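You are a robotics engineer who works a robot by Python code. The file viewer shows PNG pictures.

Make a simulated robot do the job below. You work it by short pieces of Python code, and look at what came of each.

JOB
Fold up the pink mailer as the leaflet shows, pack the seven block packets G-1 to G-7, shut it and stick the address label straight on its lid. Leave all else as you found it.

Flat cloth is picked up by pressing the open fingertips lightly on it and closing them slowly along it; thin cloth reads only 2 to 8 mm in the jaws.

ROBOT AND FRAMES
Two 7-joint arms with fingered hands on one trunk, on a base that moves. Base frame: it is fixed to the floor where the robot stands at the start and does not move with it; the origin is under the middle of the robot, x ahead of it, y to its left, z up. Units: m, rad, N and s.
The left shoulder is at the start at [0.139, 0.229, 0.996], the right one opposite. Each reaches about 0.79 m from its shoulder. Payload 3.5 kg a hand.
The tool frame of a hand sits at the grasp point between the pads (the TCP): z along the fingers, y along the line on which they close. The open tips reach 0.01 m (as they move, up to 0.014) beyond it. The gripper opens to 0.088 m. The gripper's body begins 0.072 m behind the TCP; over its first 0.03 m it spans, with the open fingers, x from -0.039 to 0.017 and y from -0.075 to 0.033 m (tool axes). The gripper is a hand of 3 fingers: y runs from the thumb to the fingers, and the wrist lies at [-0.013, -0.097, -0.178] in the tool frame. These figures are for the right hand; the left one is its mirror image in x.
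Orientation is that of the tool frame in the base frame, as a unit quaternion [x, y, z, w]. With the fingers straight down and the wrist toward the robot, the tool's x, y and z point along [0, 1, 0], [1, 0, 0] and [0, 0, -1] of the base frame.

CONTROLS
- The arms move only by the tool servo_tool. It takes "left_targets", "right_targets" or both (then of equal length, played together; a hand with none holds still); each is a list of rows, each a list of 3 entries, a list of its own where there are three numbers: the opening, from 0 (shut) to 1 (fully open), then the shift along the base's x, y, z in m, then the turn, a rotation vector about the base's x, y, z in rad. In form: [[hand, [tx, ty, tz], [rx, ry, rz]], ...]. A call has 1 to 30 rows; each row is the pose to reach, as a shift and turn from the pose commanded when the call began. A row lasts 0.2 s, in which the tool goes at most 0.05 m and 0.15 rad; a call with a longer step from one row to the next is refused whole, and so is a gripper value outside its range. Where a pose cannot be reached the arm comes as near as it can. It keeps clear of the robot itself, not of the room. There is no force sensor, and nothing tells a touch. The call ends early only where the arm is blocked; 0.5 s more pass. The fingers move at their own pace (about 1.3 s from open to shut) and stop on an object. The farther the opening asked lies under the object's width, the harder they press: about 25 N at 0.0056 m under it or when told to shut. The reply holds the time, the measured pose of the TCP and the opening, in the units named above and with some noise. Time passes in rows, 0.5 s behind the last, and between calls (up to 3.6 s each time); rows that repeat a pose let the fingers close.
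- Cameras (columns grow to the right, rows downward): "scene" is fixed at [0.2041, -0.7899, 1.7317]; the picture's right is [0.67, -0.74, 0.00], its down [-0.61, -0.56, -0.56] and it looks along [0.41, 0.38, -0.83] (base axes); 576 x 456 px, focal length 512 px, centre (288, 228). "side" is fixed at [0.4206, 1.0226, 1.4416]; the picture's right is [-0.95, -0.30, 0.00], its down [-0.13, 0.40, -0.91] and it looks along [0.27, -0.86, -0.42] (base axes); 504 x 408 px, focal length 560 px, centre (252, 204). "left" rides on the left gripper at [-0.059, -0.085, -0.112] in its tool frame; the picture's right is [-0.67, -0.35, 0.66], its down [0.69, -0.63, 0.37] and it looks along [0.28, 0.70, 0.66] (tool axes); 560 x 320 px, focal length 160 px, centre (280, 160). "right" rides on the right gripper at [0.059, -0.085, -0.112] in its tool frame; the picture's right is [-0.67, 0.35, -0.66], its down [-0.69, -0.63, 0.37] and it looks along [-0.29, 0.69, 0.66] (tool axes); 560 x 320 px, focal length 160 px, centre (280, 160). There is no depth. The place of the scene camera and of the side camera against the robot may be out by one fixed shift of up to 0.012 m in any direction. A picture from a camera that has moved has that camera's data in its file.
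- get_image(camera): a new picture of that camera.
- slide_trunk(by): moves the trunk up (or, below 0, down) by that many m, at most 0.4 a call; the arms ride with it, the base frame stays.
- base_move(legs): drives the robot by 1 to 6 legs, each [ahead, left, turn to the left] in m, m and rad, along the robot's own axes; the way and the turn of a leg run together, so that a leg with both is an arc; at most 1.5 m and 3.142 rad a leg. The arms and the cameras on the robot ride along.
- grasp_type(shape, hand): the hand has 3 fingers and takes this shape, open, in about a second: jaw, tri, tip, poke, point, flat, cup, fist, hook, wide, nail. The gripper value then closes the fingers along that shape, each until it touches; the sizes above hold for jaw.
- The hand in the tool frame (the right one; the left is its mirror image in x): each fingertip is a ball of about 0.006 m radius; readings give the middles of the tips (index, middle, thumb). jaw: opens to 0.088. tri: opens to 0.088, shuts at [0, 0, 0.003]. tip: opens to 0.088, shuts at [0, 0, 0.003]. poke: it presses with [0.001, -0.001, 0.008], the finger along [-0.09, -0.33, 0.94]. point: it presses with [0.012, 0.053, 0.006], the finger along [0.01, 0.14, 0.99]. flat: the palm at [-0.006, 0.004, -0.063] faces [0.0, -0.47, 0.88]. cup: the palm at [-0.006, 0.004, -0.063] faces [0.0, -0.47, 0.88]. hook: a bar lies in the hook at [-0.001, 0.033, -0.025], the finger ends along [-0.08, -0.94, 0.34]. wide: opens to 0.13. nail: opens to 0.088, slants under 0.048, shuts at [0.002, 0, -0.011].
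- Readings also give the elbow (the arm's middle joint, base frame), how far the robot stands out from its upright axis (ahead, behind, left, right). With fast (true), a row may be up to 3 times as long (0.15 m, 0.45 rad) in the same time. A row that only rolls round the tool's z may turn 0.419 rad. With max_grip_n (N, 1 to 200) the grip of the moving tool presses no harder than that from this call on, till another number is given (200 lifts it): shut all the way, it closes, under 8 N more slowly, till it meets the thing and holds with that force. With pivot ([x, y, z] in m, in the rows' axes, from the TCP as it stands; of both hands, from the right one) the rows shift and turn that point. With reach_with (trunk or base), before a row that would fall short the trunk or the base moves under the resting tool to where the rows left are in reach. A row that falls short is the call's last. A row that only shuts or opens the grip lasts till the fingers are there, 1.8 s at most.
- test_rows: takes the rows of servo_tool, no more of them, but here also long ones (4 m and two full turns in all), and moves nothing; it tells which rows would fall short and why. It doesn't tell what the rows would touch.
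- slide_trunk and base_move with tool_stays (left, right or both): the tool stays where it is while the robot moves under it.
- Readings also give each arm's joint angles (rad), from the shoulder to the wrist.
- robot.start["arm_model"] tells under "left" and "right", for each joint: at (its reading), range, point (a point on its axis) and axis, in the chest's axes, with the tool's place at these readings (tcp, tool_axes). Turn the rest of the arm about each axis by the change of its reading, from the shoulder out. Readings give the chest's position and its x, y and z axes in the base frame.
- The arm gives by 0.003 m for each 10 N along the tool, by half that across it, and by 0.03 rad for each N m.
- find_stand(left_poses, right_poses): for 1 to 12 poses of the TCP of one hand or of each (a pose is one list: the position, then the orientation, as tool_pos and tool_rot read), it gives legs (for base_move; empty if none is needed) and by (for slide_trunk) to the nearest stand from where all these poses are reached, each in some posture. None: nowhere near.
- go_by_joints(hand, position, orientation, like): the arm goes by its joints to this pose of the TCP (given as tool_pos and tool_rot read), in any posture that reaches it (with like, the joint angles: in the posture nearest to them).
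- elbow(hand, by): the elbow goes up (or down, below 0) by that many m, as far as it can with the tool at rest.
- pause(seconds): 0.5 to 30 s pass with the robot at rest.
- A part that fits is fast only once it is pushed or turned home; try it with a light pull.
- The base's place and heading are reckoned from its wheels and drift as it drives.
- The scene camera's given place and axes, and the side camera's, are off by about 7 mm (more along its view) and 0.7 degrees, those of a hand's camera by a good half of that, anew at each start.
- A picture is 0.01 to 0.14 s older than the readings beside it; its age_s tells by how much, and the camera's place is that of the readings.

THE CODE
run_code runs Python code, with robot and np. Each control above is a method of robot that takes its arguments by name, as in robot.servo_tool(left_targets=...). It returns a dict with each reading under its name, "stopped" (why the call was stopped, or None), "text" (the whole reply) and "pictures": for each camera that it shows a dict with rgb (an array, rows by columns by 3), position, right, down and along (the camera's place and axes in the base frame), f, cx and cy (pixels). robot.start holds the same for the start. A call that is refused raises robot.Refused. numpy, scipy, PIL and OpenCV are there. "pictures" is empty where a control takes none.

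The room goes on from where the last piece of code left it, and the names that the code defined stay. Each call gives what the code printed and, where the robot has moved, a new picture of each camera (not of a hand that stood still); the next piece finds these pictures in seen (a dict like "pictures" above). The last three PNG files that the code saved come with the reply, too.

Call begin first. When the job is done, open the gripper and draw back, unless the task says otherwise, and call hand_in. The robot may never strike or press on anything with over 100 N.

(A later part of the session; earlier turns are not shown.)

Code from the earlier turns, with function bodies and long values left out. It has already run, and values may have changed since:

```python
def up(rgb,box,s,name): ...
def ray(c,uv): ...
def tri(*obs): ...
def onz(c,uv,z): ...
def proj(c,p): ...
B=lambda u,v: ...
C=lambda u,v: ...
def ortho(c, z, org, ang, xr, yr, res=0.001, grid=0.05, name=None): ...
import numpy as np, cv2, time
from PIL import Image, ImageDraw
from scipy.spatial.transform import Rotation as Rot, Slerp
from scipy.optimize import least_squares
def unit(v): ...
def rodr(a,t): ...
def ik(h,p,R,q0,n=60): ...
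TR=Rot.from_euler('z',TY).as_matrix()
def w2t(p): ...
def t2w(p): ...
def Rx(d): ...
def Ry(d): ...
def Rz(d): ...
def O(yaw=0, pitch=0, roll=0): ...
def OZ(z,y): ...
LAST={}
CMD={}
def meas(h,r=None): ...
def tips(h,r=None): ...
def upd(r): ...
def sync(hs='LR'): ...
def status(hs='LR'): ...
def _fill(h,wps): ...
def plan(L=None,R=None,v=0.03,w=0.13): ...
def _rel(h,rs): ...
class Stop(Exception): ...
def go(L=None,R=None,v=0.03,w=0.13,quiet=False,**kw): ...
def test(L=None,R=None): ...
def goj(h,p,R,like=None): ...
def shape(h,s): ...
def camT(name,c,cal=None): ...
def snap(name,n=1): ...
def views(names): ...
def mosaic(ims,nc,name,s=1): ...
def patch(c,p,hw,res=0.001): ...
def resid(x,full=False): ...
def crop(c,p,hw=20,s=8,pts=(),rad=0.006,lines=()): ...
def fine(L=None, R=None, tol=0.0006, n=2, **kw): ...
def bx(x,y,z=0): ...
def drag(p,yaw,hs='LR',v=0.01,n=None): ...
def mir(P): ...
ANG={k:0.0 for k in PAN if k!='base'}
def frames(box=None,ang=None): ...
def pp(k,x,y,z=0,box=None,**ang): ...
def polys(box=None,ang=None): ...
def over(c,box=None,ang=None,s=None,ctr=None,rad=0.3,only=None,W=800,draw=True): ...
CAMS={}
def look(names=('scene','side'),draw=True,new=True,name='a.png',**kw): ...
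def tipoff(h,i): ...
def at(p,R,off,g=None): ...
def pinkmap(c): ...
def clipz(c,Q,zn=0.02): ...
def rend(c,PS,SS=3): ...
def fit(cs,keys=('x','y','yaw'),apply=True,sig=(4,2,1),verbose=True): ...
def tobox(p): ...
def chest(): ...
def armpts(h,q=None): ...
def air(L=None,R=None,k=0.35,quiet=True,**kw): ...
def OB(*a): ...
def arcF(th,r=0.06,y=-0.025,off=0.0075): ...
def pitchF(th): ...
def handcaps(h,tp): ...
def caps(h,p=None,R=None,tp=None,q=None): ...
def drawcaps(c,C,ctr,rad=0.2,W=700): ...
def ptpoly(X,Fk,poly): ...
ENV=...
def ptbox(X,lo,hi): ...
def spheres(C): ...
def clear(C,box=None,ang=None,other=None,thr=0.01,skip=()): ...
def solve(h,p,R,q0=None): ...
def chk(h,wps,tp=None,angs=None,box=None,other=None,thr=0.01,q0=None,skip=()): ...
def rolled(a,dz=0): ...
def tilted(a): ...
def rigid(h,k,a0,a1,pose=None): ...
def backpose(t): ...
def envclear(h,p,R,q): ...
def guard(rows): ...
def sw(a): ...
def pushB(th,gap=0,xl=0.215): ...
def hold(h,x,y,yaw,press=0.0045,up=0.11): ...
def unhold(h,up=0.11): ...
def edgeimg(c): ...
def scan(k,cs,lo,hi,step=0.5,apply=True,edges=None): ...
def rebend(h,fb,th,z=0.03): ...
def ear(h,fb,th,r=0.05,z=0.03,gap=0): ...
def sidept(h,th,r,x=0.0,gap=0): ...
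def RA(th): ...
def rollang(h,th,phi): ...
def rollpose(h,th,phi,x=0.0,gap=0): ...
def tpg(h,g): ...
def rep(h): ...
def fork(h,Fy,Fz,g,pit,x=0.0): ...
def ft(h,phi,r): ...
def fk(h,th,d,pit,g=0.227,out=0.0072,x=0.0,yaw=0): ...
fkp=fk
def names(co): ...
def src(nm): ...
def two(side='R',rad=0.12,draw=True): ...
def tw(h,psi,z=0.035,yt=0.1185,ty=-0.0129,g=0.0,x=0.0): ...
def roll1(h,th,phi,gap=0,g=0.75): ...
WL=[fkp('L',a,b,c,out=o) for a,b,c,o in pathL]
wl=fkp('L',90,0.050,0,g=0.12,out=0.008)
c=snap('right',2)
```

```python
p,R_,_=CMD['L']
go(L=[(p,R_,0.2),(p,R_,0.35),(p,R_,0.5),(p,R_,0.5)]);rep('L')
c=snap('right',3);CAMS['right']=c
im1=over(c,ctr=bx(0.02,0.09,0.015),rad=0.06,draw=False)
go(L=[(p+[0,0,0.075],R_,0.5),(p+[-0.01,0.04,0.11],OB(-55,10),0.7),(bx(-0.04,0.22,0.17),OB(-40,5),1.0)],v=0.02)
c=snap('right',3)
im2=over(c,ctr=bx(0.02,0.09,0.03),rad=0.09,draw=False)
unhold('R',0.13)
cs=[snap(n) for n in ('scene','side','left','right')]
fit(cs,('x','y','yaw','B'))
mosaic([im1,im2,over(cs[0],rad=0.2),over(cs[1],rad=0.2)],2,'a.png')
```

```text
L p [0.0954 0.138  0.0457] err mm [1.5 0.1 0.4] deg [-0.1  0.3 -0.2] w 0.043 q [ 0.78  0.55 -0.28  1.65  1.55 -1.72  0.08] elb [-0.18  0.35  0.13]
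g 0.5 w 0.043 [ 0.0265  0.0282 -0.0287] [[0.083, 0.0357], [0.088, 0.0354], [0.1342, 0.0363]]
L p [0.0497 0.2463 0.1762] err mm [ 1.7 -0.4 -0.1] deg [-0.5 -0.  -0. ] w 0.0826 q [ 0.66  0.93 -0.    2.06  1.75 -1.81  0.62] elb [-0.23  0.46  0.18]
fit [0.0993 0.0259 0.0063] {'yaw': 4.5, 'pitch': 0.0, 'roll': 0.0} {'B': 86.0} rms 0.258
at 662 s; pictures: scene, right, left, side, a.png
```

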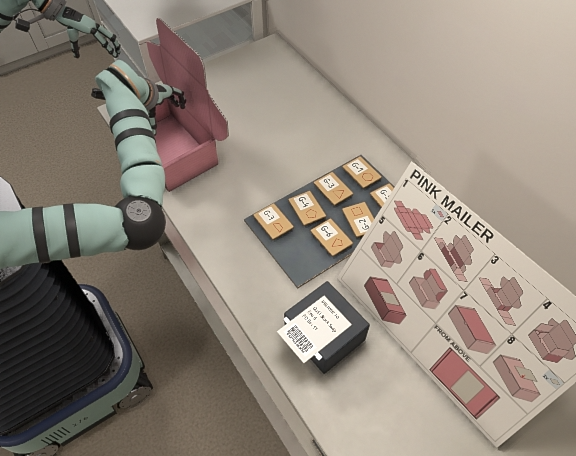

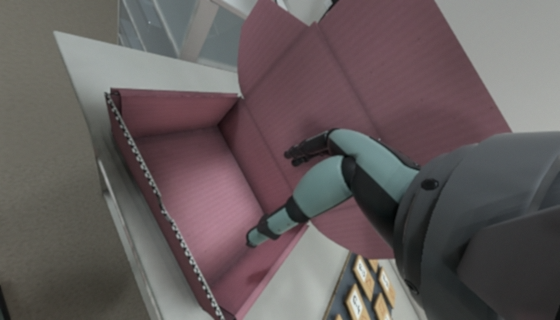

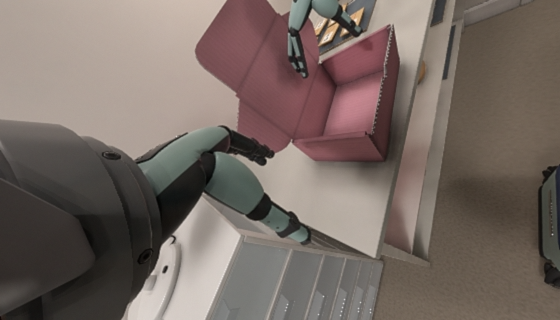

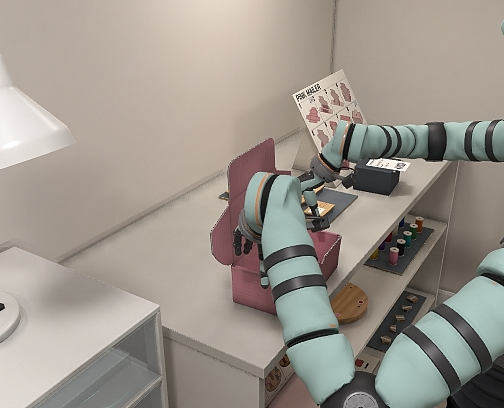

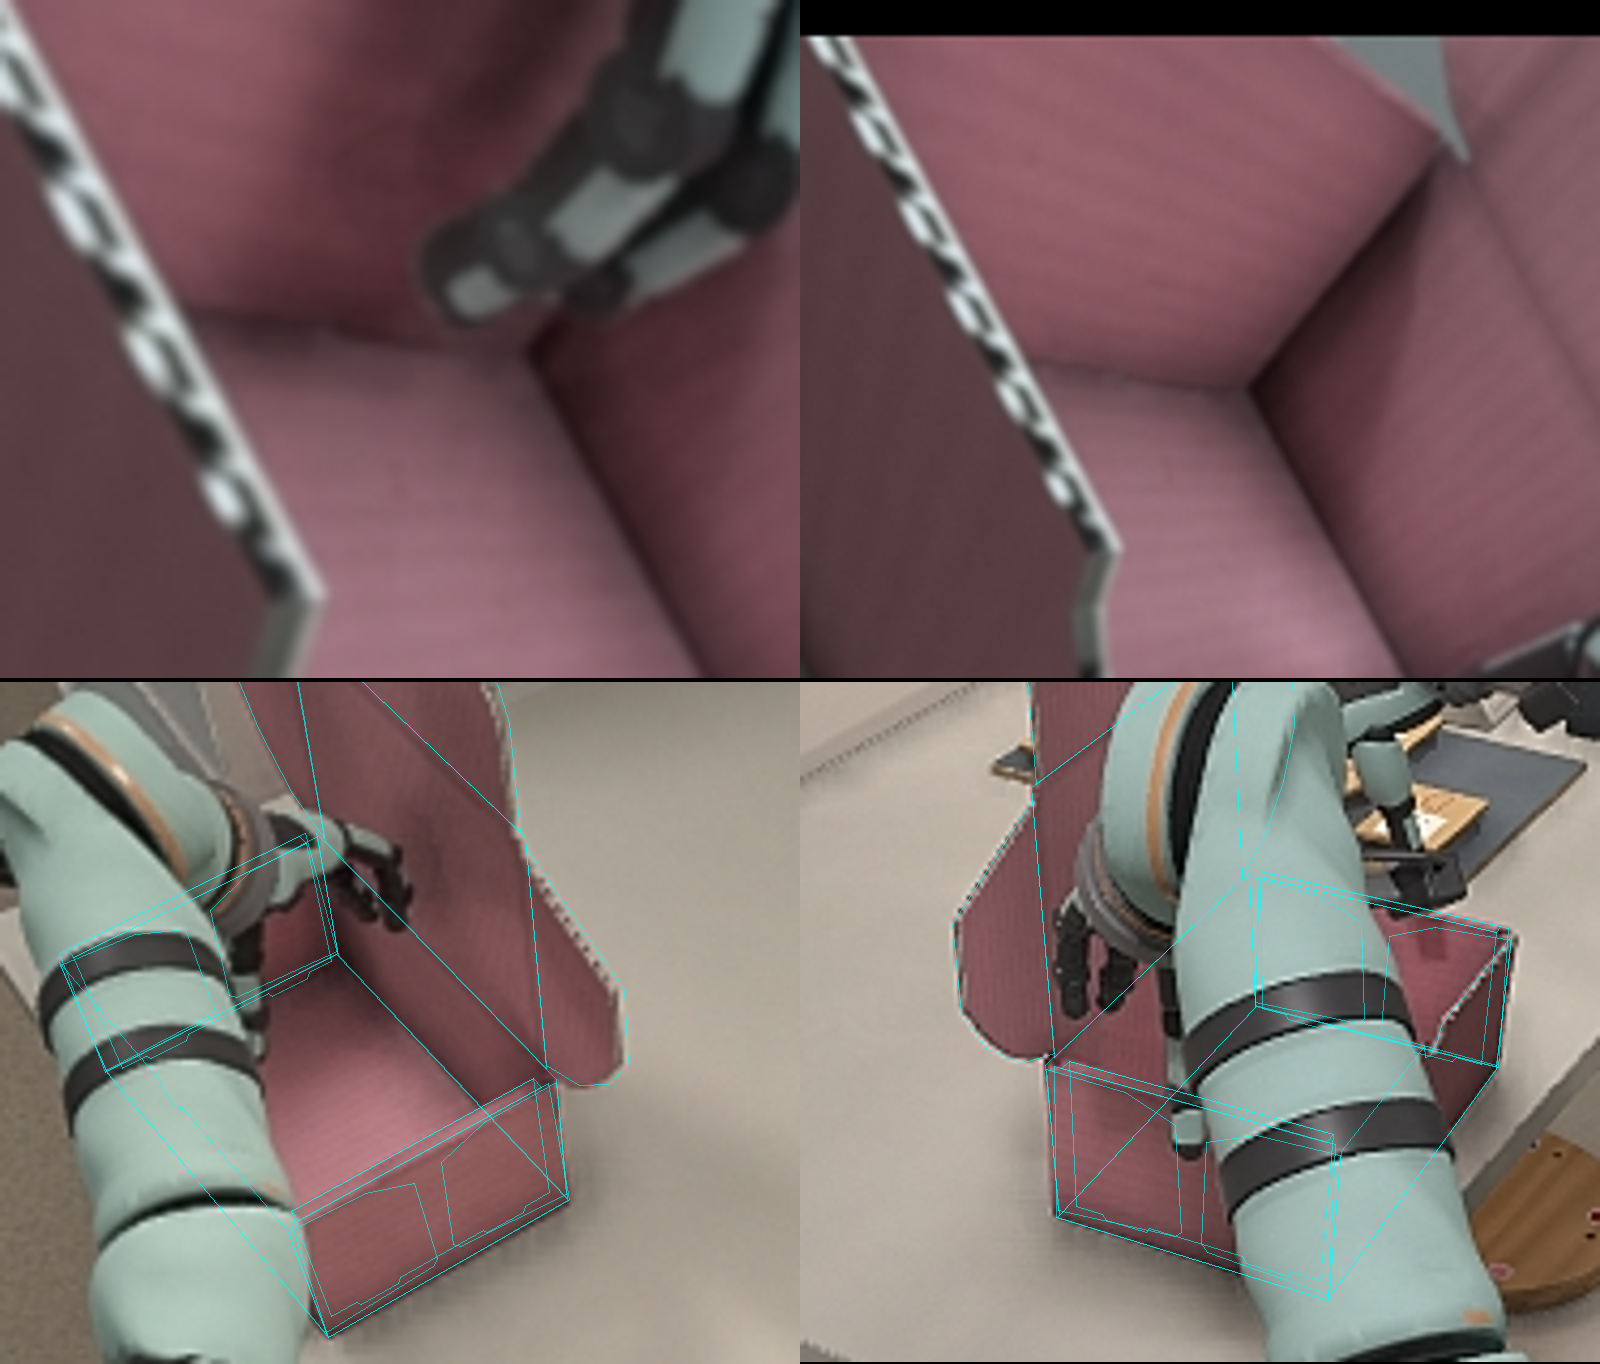

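```python
ANG['B']=86.5
go(R=[(bx(-0.01,-0.06,0.17),OB(25,2)),(np.array([0.08,-0.2,0.18]),O(15,2)),(np.array([0.14,-0.30,0.15]),O(15,2))],L=(np.array([0.05,0.31,0.17]),OB(-60,5)))
def W7(p,R): return t2w(np.array(p,float)).tolist()+Rot.from_matrix(TR@R).as_quat().tolist()
poses=[W7((0.445,-0.31,0.017),O(0,0)),W7((0.445,-0.41,0.017),O(0,0,-10)),W7((0.19,-0.31,0.017),O(0,0)),W7(bx(0.005,0.045,0.01),OB(0,0)),W7(bx(0.005,0.045,0.12),OB(0,0)),W7(bx(0.005,-0.045,0.12),OB(0,0))]
r=robot.find_stand(right_poses=poses);print(r['text'])
print(LAST['stands out'],robot.start['stands out'],robot.start['chest position'],robot.start['trunk travel left (down, up)'],LAST['chest position'],LAST['trunk travel left (down, up)'])
c=snap('right',3);cs=snap('scene',3)
mosaic([ortho(c,0.024,(0,0),0,(0.12,0.52),(-0.5,-0.24),res=0.0005),ortho(cs,0.024,(0,0),0,(0.12,0.52),(-0.5,-0.24),res=0.0005)],2,'a.png')
```

```text
L p [0.0516 0.3096 0.1704] err mm [ 1.6 -0.4  0.4] deg [-0.4  0.1 -0.1] w 0.0826 q [ 0.62  0.97  0.12  1.8   2.09 -1.9   0.11] elb [-0.24  0.46  0.19]
R p [ 0.1393 -0.3003  0.1485] err mm [-0.7 -0.3 -1.5] deg [ 0.1  0.1 -0.1] w 0.087 q [ 1.02  1.26 -0.67  1.76  1.52 -1.27  0.82] elb [-0.2  -0.49  0.29]
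legs: [[0.225, 0.0, 0.0]]
by: -0.1
[0.658, 0.265, 0.545, 0.558] [0.531, 0.244, 0.324, 0.526] [0.0852, -0.0016, 0.9782] [-0.075, 0.38] [0.1474, 0.1287, 1.1047] [-0.185, 0.27]
at 666 s; pictures: scene, right, left, side, a.png
```

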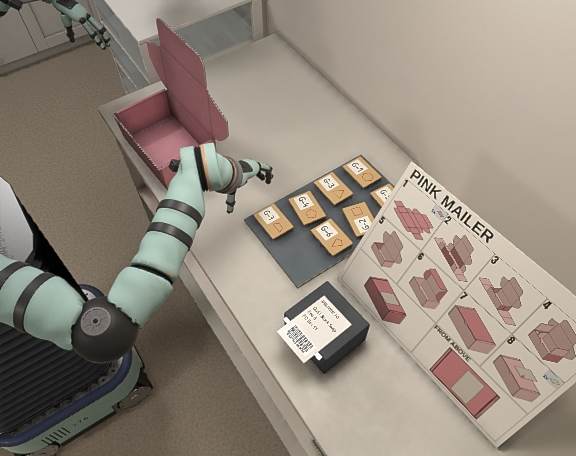

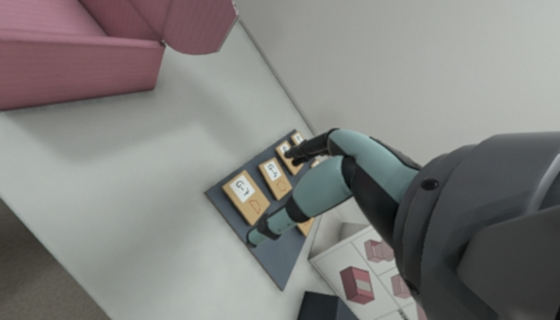

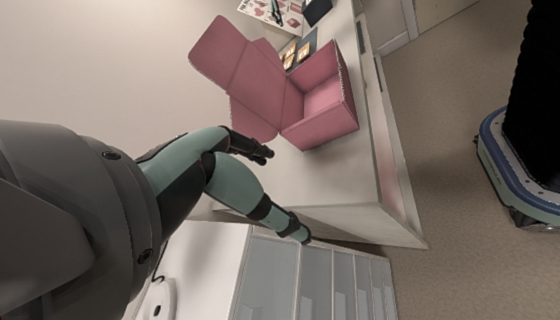

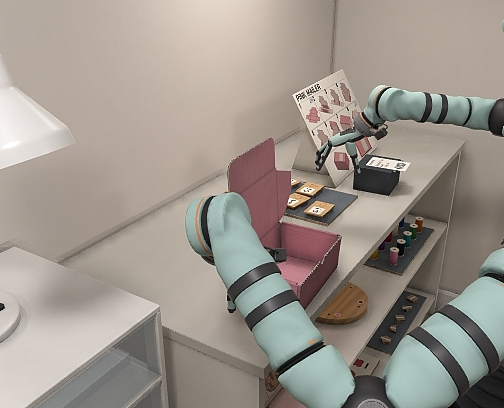

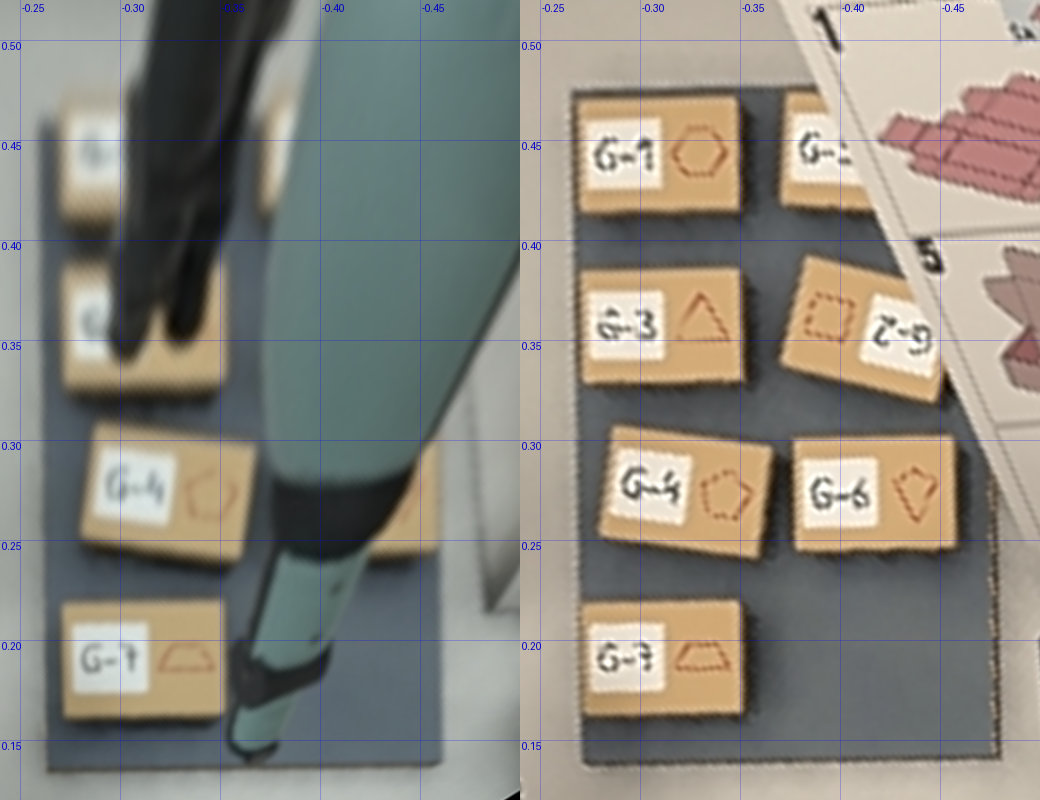

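```python
PK={'7':(0.191,-0.311,0),'4':(0.274,-0.323,-6.6),'6':(0.274,-0.417,1.4),'3':(0.357,-0.3115,0.7),'2':(0.356,-0.416,-12.8),'1':(0.443,-0.3095,0.7),'5':(0.443,-0.4115,-3)}
cl=snap('left',2)
ims=[]
for zz in (0.15,0.25):
    ims+=[ortho(cl,zz-0.776,(0,0),0,(-0.5,0.15),(-0.4,0.4),res=0.0015),ortho(cs,zz-0.776,(0,0),0,(-0.5,0.15),(-0.4,0.4),res=0.0015)]
mosaic(ims,2,'a.png')
print(w2t(np.r_[LAST['robot x, y, heading'][:2],0]))
```

```text
[-0.4525 -0.0048 -0.776 ]
at 666 s; pictures: a.png
```

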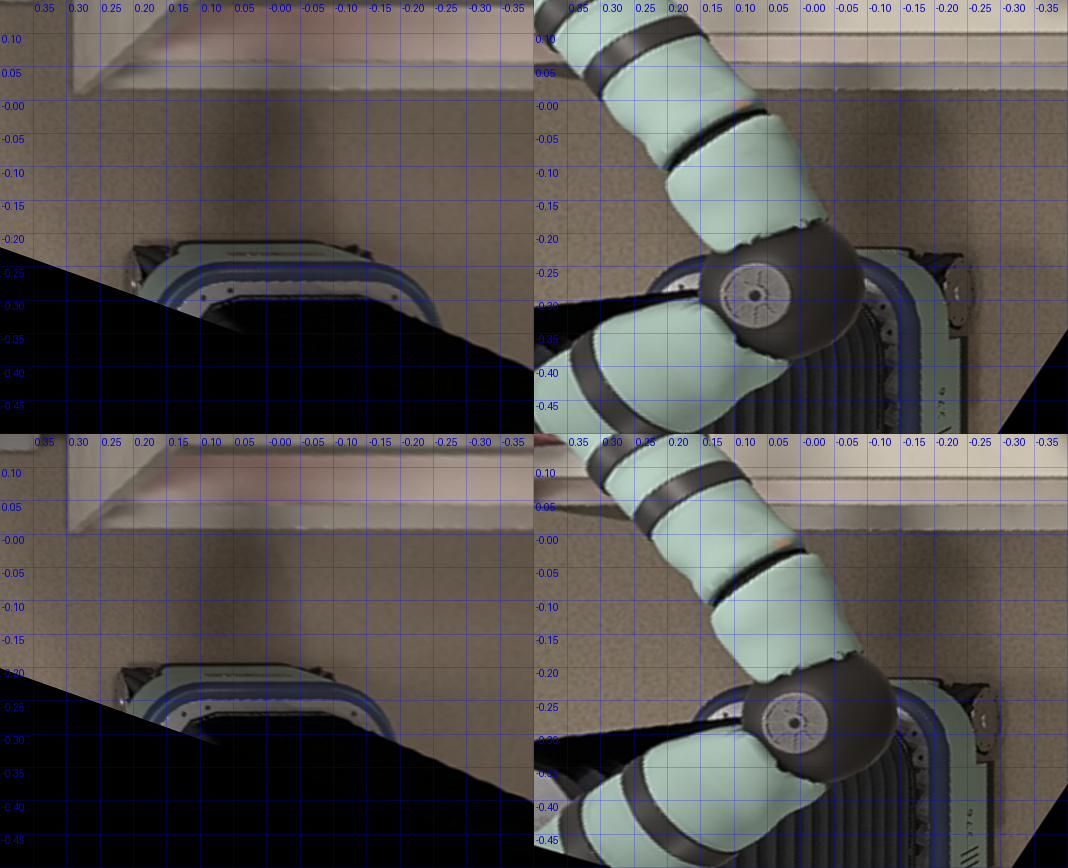

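```python
go(R=(np.array([0.10,-0.26,0.17]),O(10,2)),quiet=True)
r=upd(robot.base_move(legs=[[0.16,-0.05,0.0]],tool_stays='left'));print(r['stopped']);sync();status()
print(w2t(np.r_[LAST['robot x, y, heading'][:2],0]),LAST['robot x, y, heading'],armpts('R')[1],armpts('L')[1])
c=snap('right',3);cs=snap('scene',3);cl=snap('left',3)
mosaic([ortho(c,0.024,(0,0),0,(0.12,0.52),(-0.5,-0.24),res=0.0006),ortho(cs,0.024,(0,0),0,(0.12,0.52),(-0.5,-0.24),res=0.0006),over(cl,ctr=bx(0,0,0.05),rad=0.2,W=600)],3,'a.png')
```

```text
None
L p [0.0477 0.3128 0.1711] err mm [0. 0. 0.] deg [0. 0. 0.] w 0.0826 q [-0.01  1.02  0.67  2.2   2.38 -1.94  0.11] elb [-0.24  0.45  0.18]
R p [ 0.2573 -0.3087  0.1713] err mm [0. 0. 0.] deg [0. 0. 0.] w 0.087 q [ 1.08  1.3  -0.7   1.98  1.49 -1.43  1.18] elb [-0.04 -0.54  0.31]
[-0.2976 -0.0492 -0.776 ] [0.2575, 0.055, -0.251] [-0.2119 -0.2884  0.328 ] [-0.2322  0.1892  0.3208]
at 671 s; pictures: scene, right, left, side, a.png
```

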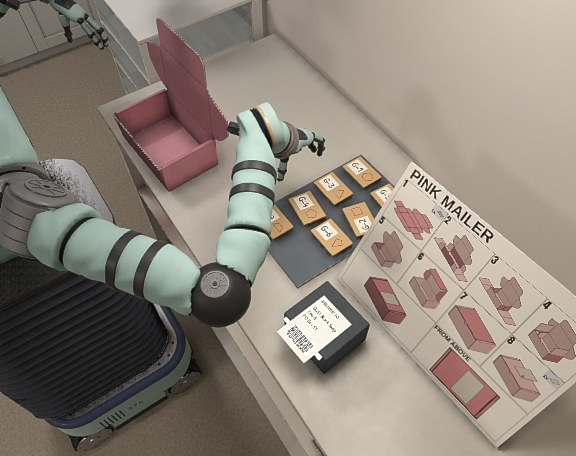

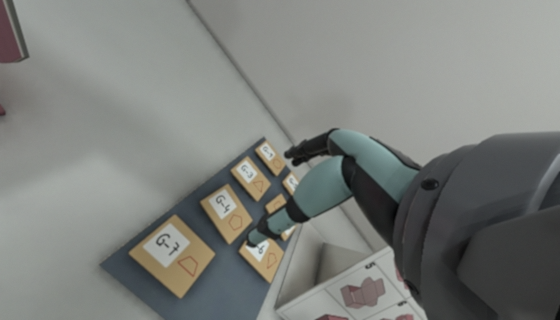

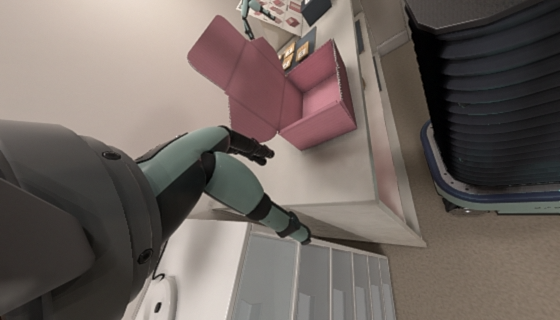

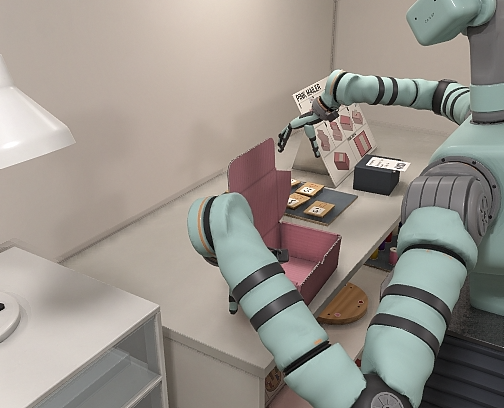

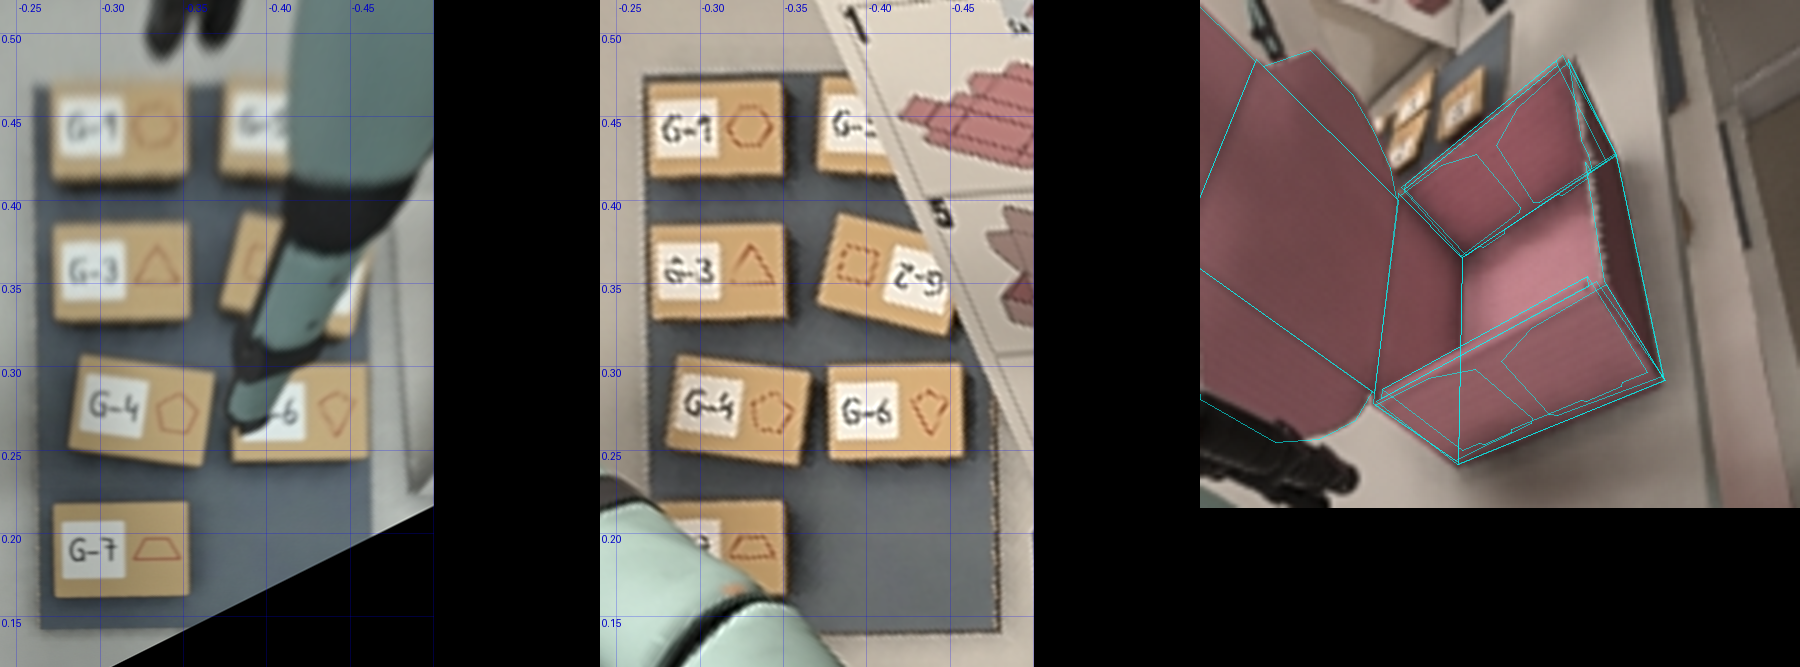

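```python
r=upd(robot.slide_trunk(by=-0.05,tool_stays='both'));print(r['stopped']);sync();status();print(armpts('R')[1])
GP=0.785
def pickpose(k,z,roll=0):
    x,y,a=PK[k];R_=O(a,0,roll)
    return (np.array([x,y,z])-R_@[-0.002,0,0],R_)
def placepose(y,z,x=0.008):
    R_=OB(0,0);return (bx(x,y,z)-R_@[-0.002,0,0],R_)
for k in '1527':
    print(k);test(R=[pickpose(k,0.08),pickpose(k,0.022)])
    chk('R',[pickpose(k,0.08),pickpose(k,0.022)],tp=tpg('R',GP),thr=0.04,skip=('mat','table'))
way=[(np.array([0.2,-0.3,0.14]),O(0,0)),(np.array([0.11,-0.22,0.135]),O(2,0)),placepose(-0.1,0.125,0.0),placepose(0.043,0.125),placepose(0.043,0.07),placepose(0.043,0.0115)]
test(R=way);chk('R',way,tp=tpg('R',GP),thr=0.02,other=caps('L'))
```

```text
None
L p [0.0478 0.3128 0.1715] err mm [0. 0. 0.] deg [0. 0. 0.] w 0.0826 q [-0.03  1.16  0.89  2.22  2.57 -1.94  0.2 ] elb [-0.23  0.47  0.16]
R p [ 0.2568 -0.3084  0.172 ] err mm [0. 0. 0.] deg [0. 0. 0.] w 0.087 q [ 1.23  1.41 -0.63  2.05  1.68 -1.55  1.24] elb [-0.03 -0.55  0.28]
[-0.1876 -0.2882  0.2718]
1
every row is in reach
right fingertips at the last pose, as now bent (base frame): [[0.959, -0.387, 0.794], [0.957, -0.401, 0.793], [0.862, -0.369, 0.796]]
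0  [ 1.4  0.8 -0.8  1.1  1.3 -1.4  0.9] 
1  [ 1.3  0.8 -0.8  1.   1.2 -1.2  0.8] 
5
every row is in reach
right fingertips at the last pose, as now bent (base frame): [[0.933, -0.489, 0.794], [0.931, -0.503, 0.793], [0.838, -0.464, 0.796]]
0  [ 1.4  0.9 -0.7  1.   1.4 -1.3  0.7] leaflet/wrist 19
1  [ 1.3  0.9 -0.7  0.9  1.3 -1.2  0.6] leaflet/fore 20
2
every row is in reach
right fingertips at the last pose, as now bent (base frame): [[0.846, -0.48, 0.794], [0.841, -0.493, 0.793], [0.756, -0.439, 0.796]]
0  [ 1.2  1.2 -0.7  1.5  1.4 -1.4  1.2] 
1  [ 1.1  1.2 -0.7  1.5  1.2 -1.3  1.2] leaflet/flange 36
7
every row is in reach
right fingertips at the last pose, as now bent (base frame): [[0.714, -0.327, 0.794], [0.713, -0.341, 0.793], [0.618, -0.307, 0.796]]
0  [ 1.   1.5 -0.7  2.3  1.4 -1.5  1.6] 
1  [ 0.9  1.4 -0.8  2.3  1.2 -1.5  1.6] 
right hand would fall short: row 2, 3 (row 2: joint 4 at its end (1 is at the shoulder); short by 0.04 m and 0.017 rad; another posture of the arm reaches the last pose; with reach_with the robot looks for a place from which the rows are in reach)
right fingertips at the last pose, as now bent (base frame): [[0.725, 0.067, 0.79], [0.724, 0.053, 0.789], [0.627, 0.079, 0.792]]
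0  [ 1.2  1.5 -0.7  2.3  1.6 -1.6  1.6] 
1 IKerr 20 [ 1.1  0.9 -0.4  2.5  2.3 -2.8  2.5] 
2  [ 1.5  0.6 -1.   2.4  2.1 -2.8  2.9] 
3  [ 1.7  0.2 -1.   1.9  2.  -2.8  2.9] lid/f0 17
4  [ 1.4  0.1 -1.1  1.9  1.8 -2.8  2.8] B/tip0 18, lid/f0 14
5  [ 1.2  0.  -1.1  1.9  1.3 -2.7  2.5] base/tip1 3, F/fore -0, B/f0 10, eFR/fore 1, SR/fore -4, TR/fore -2, IR/fore 2, table/tip1 4
at 672 s; pictures: scene, side
```

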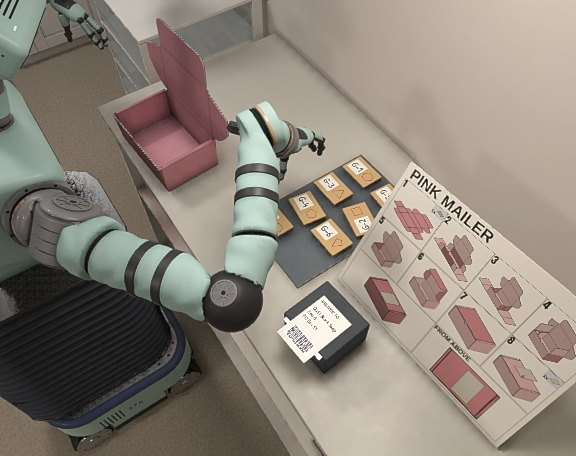

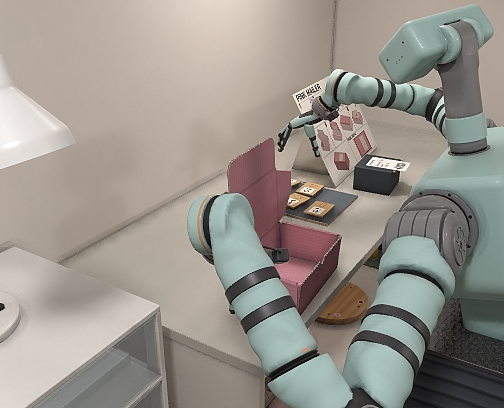

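```python
def placepose(y,z,x=0.010):
    R_=OB(90,0);return (bx(x,y,z)-R_@[-0.002,0,0],R_)
def transfer(): return [(np.array([0.28,-0.28,0.13]),O(45,0)),(np.array([0.19,-0.24,0.125]),O(85,0)),(np.array([0.125,-0.21,0.125]),OB(90,0)),placepose(-0.15,0.115,0.003)]
for y in (0.04,-0.04):
    way=[pickpose('1',0.08)]+transfer()+[placepose(y,0.115),placepose(y,0.07),placepose(y,0.0115)]
    test(R=way);chk('R',way,tp=tpg('R',GP),thr=0.02,other=caps('L'))
```

```text
every row is in reach
right fingertips at the last pose, as now bent (base frame): [[0.679, 0.114, 0.79], [0.693, 0.114, 0.789], [0.667, 0.017, 0.792]]
0  [ 1.4  0.8 -0.8  1.1  1.3 -1.4  0.9] 
1  [ 1.1  1.2 -0.6  1.8  1.9 -1.4  0.4] 
2  [ 1.1  1.2 -0.5  1.9  2.3 -1.6 -0.1] 
3  [ 1.1  1.2 -0.5  2.1  2.4 -1.6 -0.1] 
4  [ 1.2  1.  -0.7  2.2  2.1 -1.5  0.1] 
5  [ 1.6  0.4 -1.   1.8  1.8 -1.5  0.4] tuck/wrist 18
6  [ 1.5  0.4 -1.   1.8  1.7 -1.4  0.3] lid/wrist 17, tuck/wrist 16, TL/tip0 15, IL/tip0 15
7  [ 1.3  0.4 -1.   1.8  1.6 -1.4  0.3] base/tip1 3, lid/wrist 12, eFL/f0 17, eBL/f0 15, SL/f0 18, IL/f0 9, table/tip1 4
every row is in reach
right fingertips at the last pose, as now bent (base frame): [[0.665, 0.035, 0.79], [0.679, 0.035, 0.789], [0.653, -0.062, 0.792]]
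0  [ 1.4  0.8 -0.8  1.1  1.3 -1.4  0.9] 
1  [ 1.1  1.2 -0.6  1.8  1.9 -1.4  0.4] 
2  [ 1.1  1.2 -0.5  1.9  2.3 -1.6 -0.1] 
3  [ 1.1  1.2 -0.5  2.1  2.4 -1.6 -0.1] 
4  [ 1.2  1.  -0.7  2.2  2.1 -1.5  0.1] 
5  [ 1.4  0.7 -0.9  2.   1.9 -1.5  0.3] 
6  [ 1.3  0.7 -0.9  2.   1.8 -1.5  0.3] TR/tip2 17, IR/tip2 16, WR/wrist 20
7  [ 1.2  0.6 -0.9  2.   1.7 -1.4  0.2] base/tip1 3, lid/wrist 16, eFR/thb 18, eBR/thb 16, SR/thb 18, TR/flange 18, IR/thb 9, WR/wrist 12, table/tip1 4
at 672 s; pictures: scene, side
```

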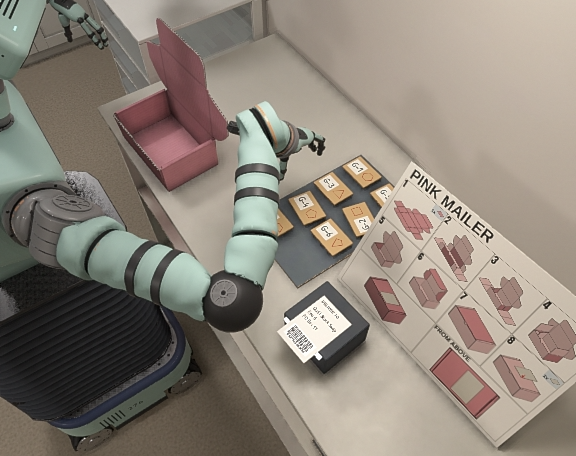

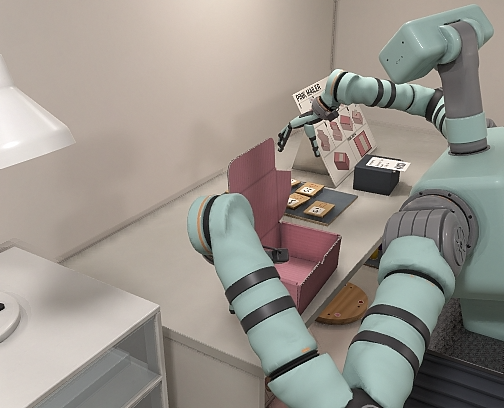

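```python
def placepose(y,z,x=0.006):
    R_=OB(90,0);return (bx(x,y,z)-R_@[-0.002,0,0],R_)
ENV['mat']=([0.142,-0.475,0],[0.49,-0.26,0.009])
def approach(k,roll=0):
    air(R=[pickpose(k,0.10,roll)+(GP,)],k=0.0)
    air(R=pickpose(k,0.045,roll)+(GP,),k=0.6)
    b=CMD['R'][0]-meas('R')[0]
    air(R=pickpose(k,0.040,roll)+(GP,),k=0.6,quiet=False)
    go(R=pickpose(k,0.022,roll)+(GP,),v=0.006)
    print(tips('R').round(4))
approach('1')
c=snap('right',2)
mosaic([over(c,ctr=np.array([0.443,-0.31,0.02]),rad=0.1,draw=False),over(snap('scene',2),ctr=np.array([0.443,-0.31,0.02]),rad=0.1,draw=False)],2,'a.png')
```

```text
R p [ 0.4418 -0.308   0.0386] err mm [-1.2 -0.5 -1.4] deg [-0.1  0.1 -0.3] w 0.0688 q [ 1.35  0.82 -0.79  1.09  1.27 -1.28  0.87] elb [ 0.07 -0.42  0.2 ]
R p [ 0.4441 -0.3074  0.0229] err mm [1.1 0.1 0.9] deg [-0.2  0.1  0.5] w 0.0688 q [ 1.33  0.8  -0.8   1.07  1.25 -1.25  0.84] elb [ 0.07 -0.42  0.19]
[[ 0.4841 -0.3022  0.0196]
 [ 0.4837 -0.3152  0.0195]
 [ 0.4032 -0.3087  0.0203]]
at 678 s; pictures: scene, right, side, a.png
```

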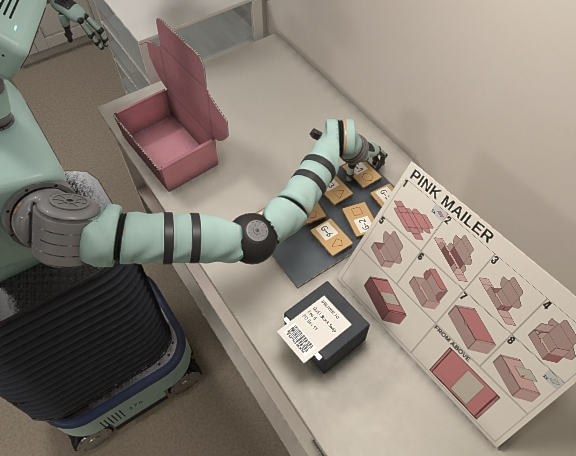

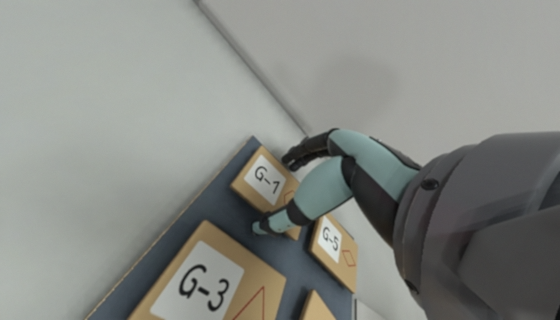

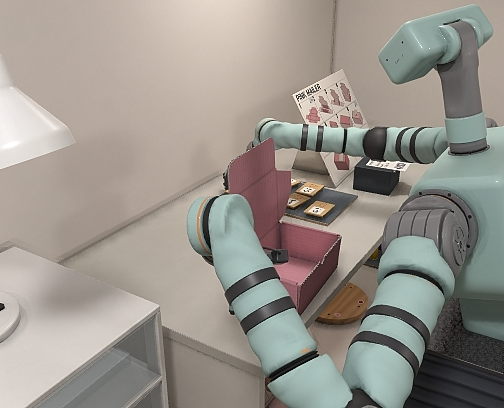

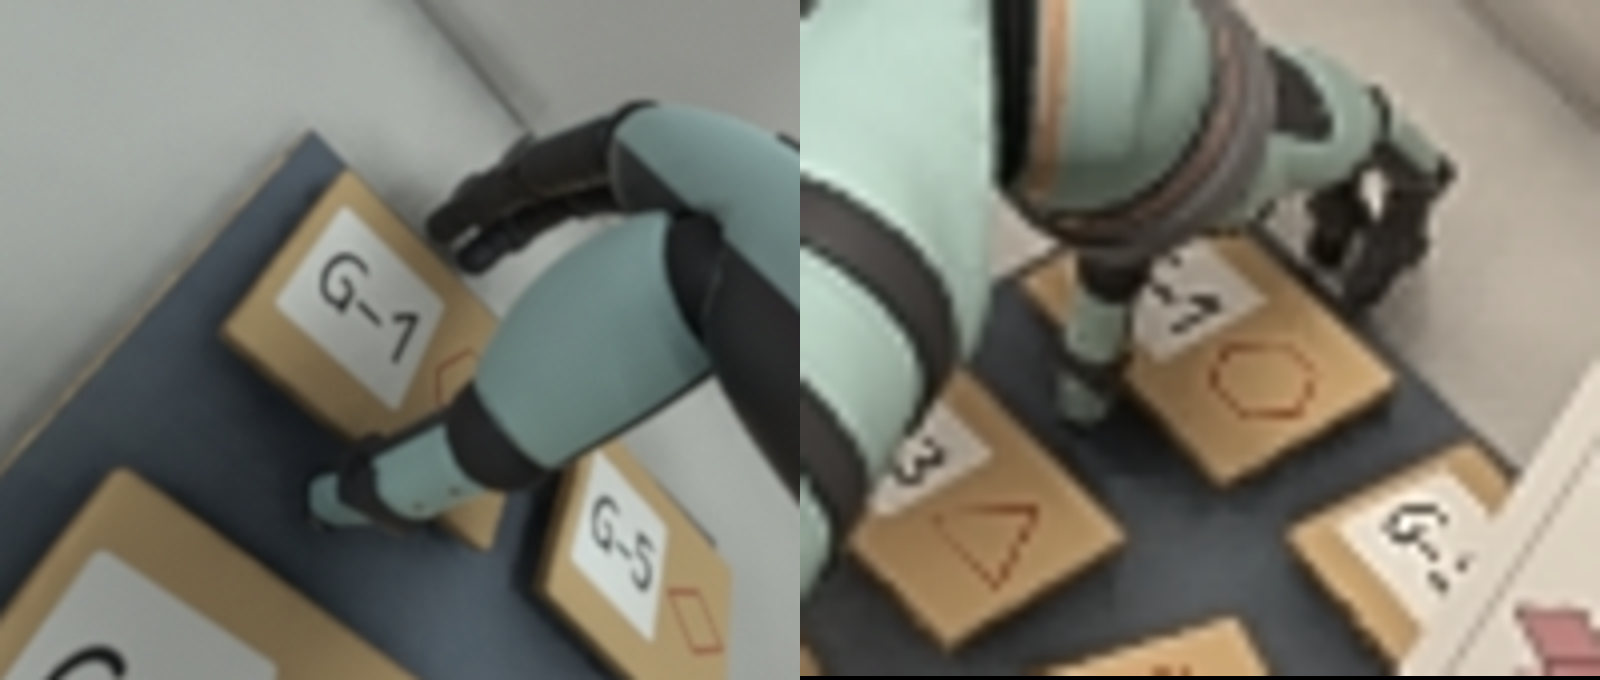

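```python
def grab(k,roll=0,z=0.0205):
    w=pickpose(k,z,roll)
    go(R=w+(GP,),quiet=True)
    go(R=[w+(0.0,)]*2,max_grip_n=10);rep('R')
    off=meas('R')[0]-w[0]
    go(R=[pickpose(k,0.03,roll),pickpose(k,0.045,roll)],v=0.006,quiet=True)
    go(R=pickpose(k,0.08,roll),v=0.015);rep('R')
grab('1')
c=snap('right',2)
mosaic([over(c,ctr=meas('R')[0],rad=0.1,draw=False),over(snap('scene',2),ctr=meas('R')[0],rad=0.1,draw=False)],2,'a.png')
```

```text
R p [ 0.444  -0.3074  0.0219] err mm [1.  0.1 1.4] deg [-0.3  0.   0.3] w 0.0499 q [ 1.33  0.8  -0.8   1.06  1.24 -1.24  0.84] elb [ 0.07 -0.42  0.2 ]
g 0.0 w 0.0499 [ 0.0292  0.0319 -0.0319] [[-0.3559, 0.0132], [-0.3697, 0.0125], [-0.3576, 0.0127]]
R p [ 0.4435 -0.3078  0.0801] err mm [ 0.5 -0.3  0.1] deg [-0.2  0.1  0.3] w 0.0421 q [ 1.4   0.84 -0.76  1.11  1.34 -1.38  0.88] elb [ 0.08 -0.43  0.22]
g 0.0 w 0.0421 [ 0.025   0.0269 -0.0283] [[-0.3561, 0.0703], [-0.3703, 0.0723], [-0.3586, 0.0712]]
at 682 s; pictures: scene, right, side, a.png
```

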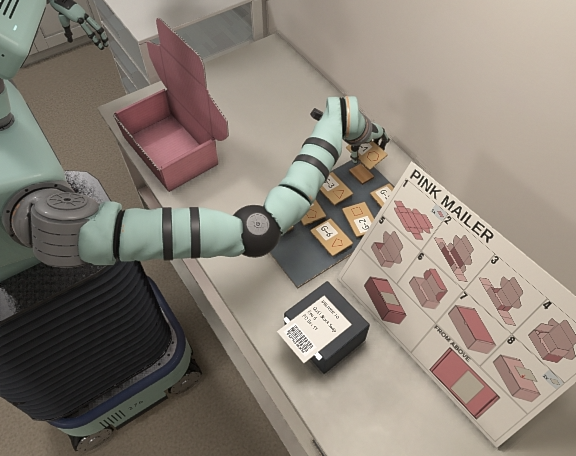

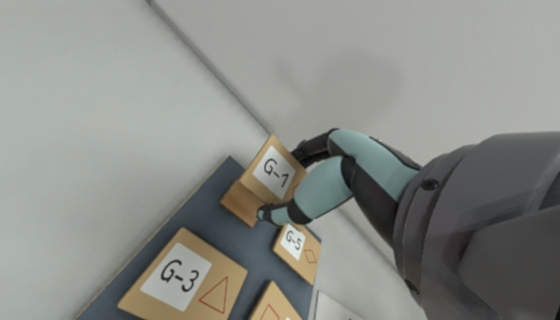

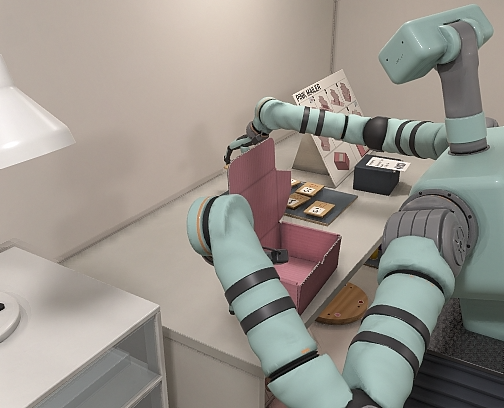

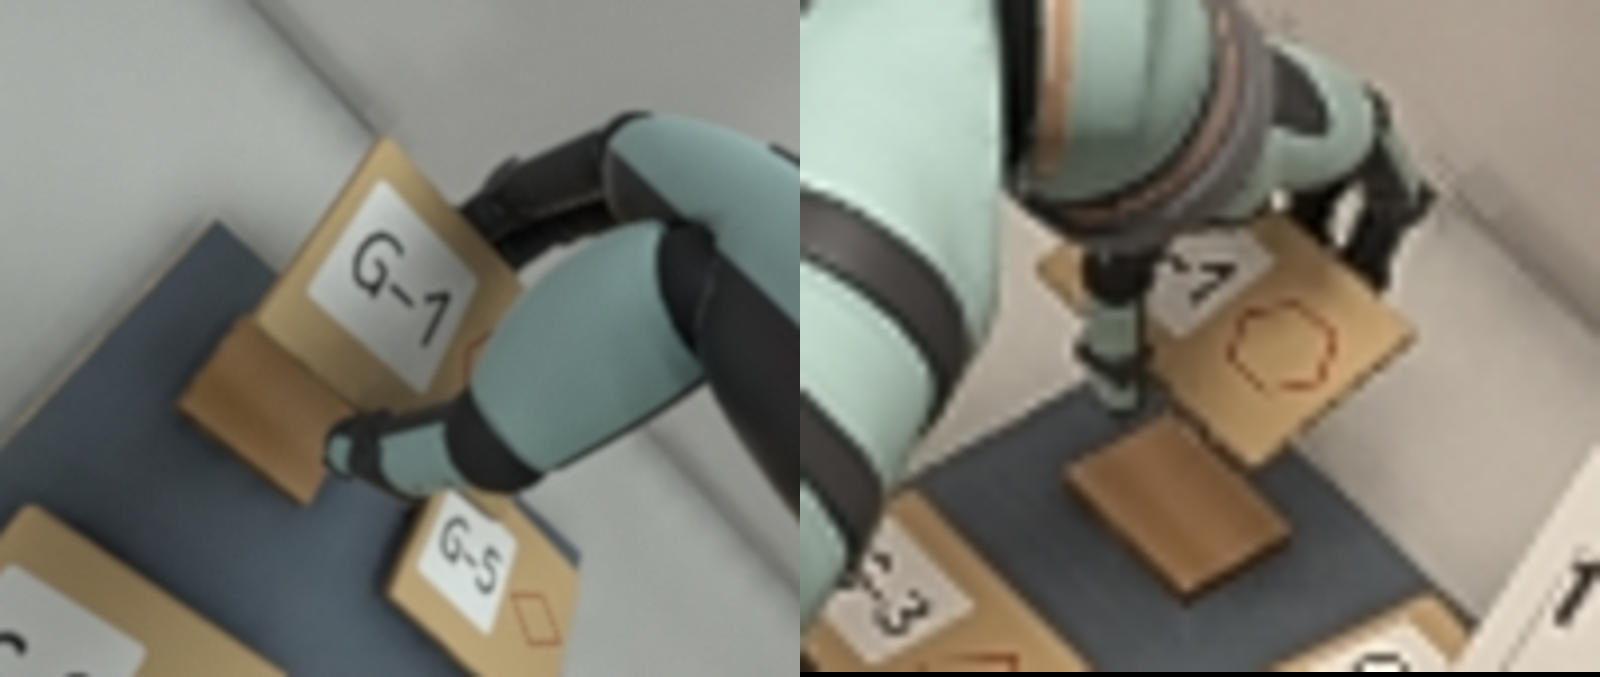

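```python
c=snap('right',3);cs=snap('scene',3)
def zoom(c,ctr,rad=0.08,W=800):
    u=proj(c,ctr);r=rad*c['f']/((ctr-c['position'])@c['along']);x0,y0,x1,y1=[int(a) for a in (u[0]-r,u[1]-r,u[0]+r,u[1]+r)];s=W/(x1-x0)
    im=Image.fromarray(c['rgb']).crop((x0,y0,x1,y1)).resize((W,int((y1-y0)*s)),Image.BICUBIC)
    return im,(lambda a,b:(x0+a/s,y0+b/s)),(lambda X:(proj(c,X)-[x0,y0])*s)
p,R_=meas('R')
z1=zoom(c,p);z2=zoom(cs,p)
mosaic([z1[0],z2[0]],2,'a.png');print(p,LAST['right_fingertips'])
```

```text
[ 0.4435 -0.3078  0.0801] [[0.0053, 0.025, 0.0034], [-0.0088, 0.0269, 0.0015], [-0.0005, -0.0283, 0.0027]]
at 682 s; pictures: a.png
```

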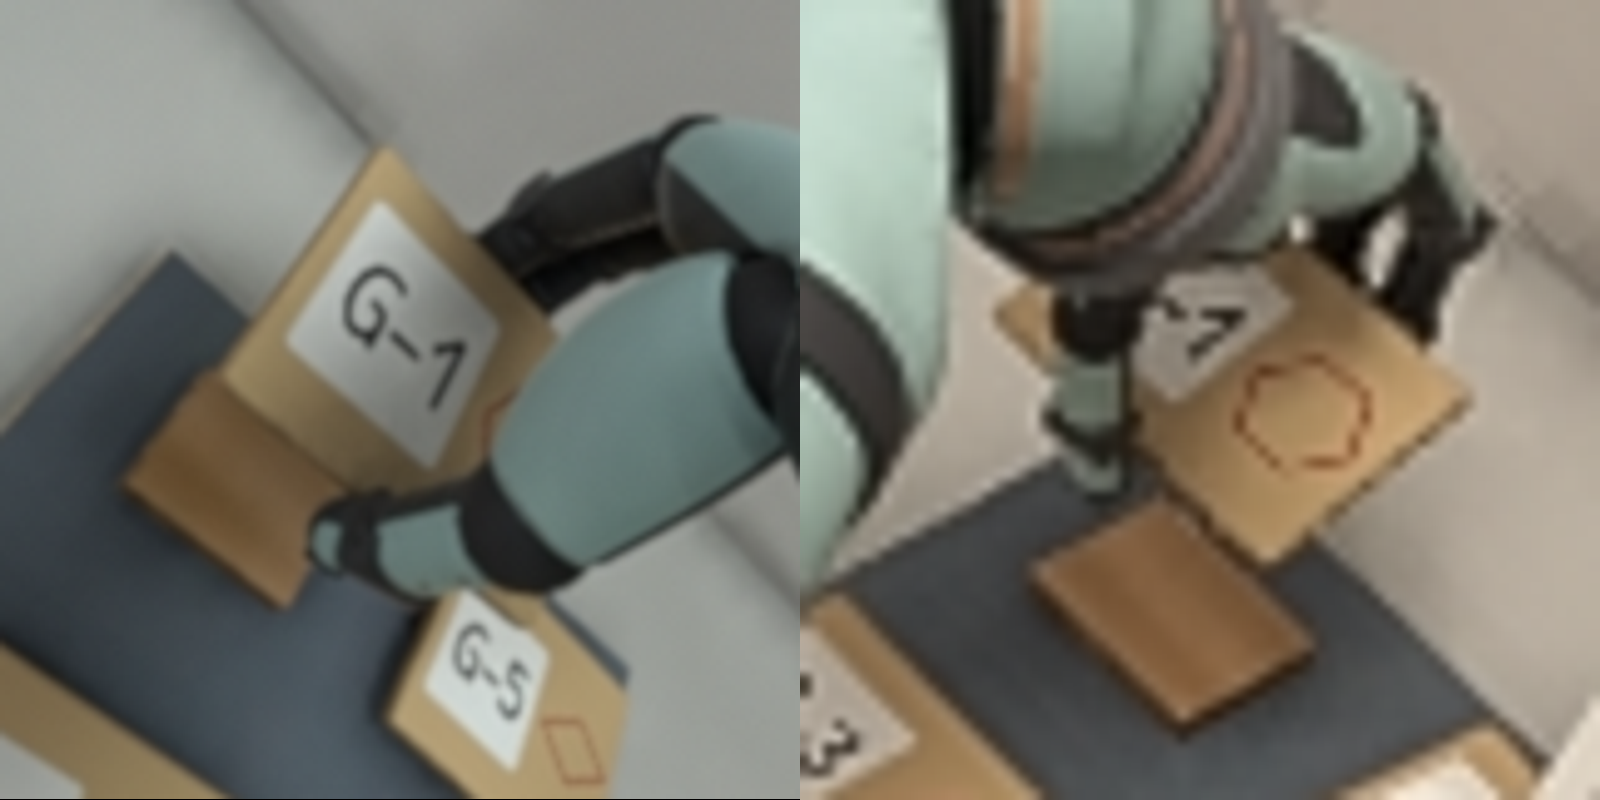

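```python
a,b=0.0283,0.040
obs=[(c,z1[1](217,373),(-a,b)),(c,z1[1](384,146),(a,b)),(c,z1[1](524,628),(-a,-b)),(cs,z2[1](996-800,316),(-a,b)),(cs,z2[1](1268-800,562),(-a,-b)),(cs,z2[1](1472-800,396),(a,-b))]
def rs(x):
    Rm=Rot.from_rotvec(x[3:]).as_matrix()
    return np.concatenate([proj(cc,x[:3]+Rm@[q[0],q[1],0])-np.array(u) for cc,u,q in obs])
sol=least_squares(rs,np.r_[p+[0,0,0.01],0,0,0]);print(sol.x[:3]-p,np.degrees(sol.x[3:]),np.round(sol.fun,1))
print(tri((c,z1[1](122,482)),(cs,z2[1](1030-800,572))),tri((c,z1[1](287,606)),(cs,z2[1](1182-800,728))))
```

```text
[ 0.0028 -0.0023  0.0113] [  3.4103 -11.1762   4.3819] [-0.1 -0.2 -0.1 -0.9  0.7 -0.1 -0.6  0.8 -0.5  1.3  0.4  0.9]
(array([ 0.4217, -0.2856,  0.0199]), array([0.0015, 0.0015])) (array([ 0.4232, -0.336 ,  0.0192]), array([0.0008, 0.0008]))
at 682 s; pictures: none, as the robot has not moved
```

```python
def carry(y,h0):
    go(R=[(CMD['R'][0]*[1,1,0]+[0,0,0.11],CMD['R'][1])]+transfer(),v=0.025,w=0.11,quiet=True)
    air(R=placepose(y,0.115),v=0.025,k=0.5);rep('R')
    air(R=placepose(y,h0+0.03),v=0.015,k=0.5,quiet=False)
    go(R=placepose(y,h0+0.0105),v=0.006);rep('R')
carry(0.04,0)
look(('left','right'),ctr=bx(0,0.02,0.02),rad=0.14,draw=False)
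```

```text
g 0.0 w 0.0411 [ 0.025   0.0269 -0.0277] [[0.0647, 0.1105], [0.0666, 0.1123], [0.012, 0.1105]]
R p [0.1017 0.0671 0.0368] err mm [1.6 1.  0.5] deg [-0.   0.1 -0. ] w 0.0411 q [ 1.36  0.4  -1.01  1.84  1.64 -1.43  0.32] elb [ 0.09 -0.31  0.15]
R p [0.1005 0.0662 0.017 ] err mm [0.4 0.1 0.2] deg [-0.   0.1 -0. ] w 0.0412 q [ 1.31  0.39 -1.03  1.82  1.6  -1.4   0.29] elb [ 0.08 -0.31  0.14]
g 0.0 w 0.0412 [ 0.0236  0.0269 -0.0281] [[0.0637, 0.0079], [0.067, 0.0092], [0.012, 0.0084]]
at 692 s; pictures: scene, right, side, a.png
```

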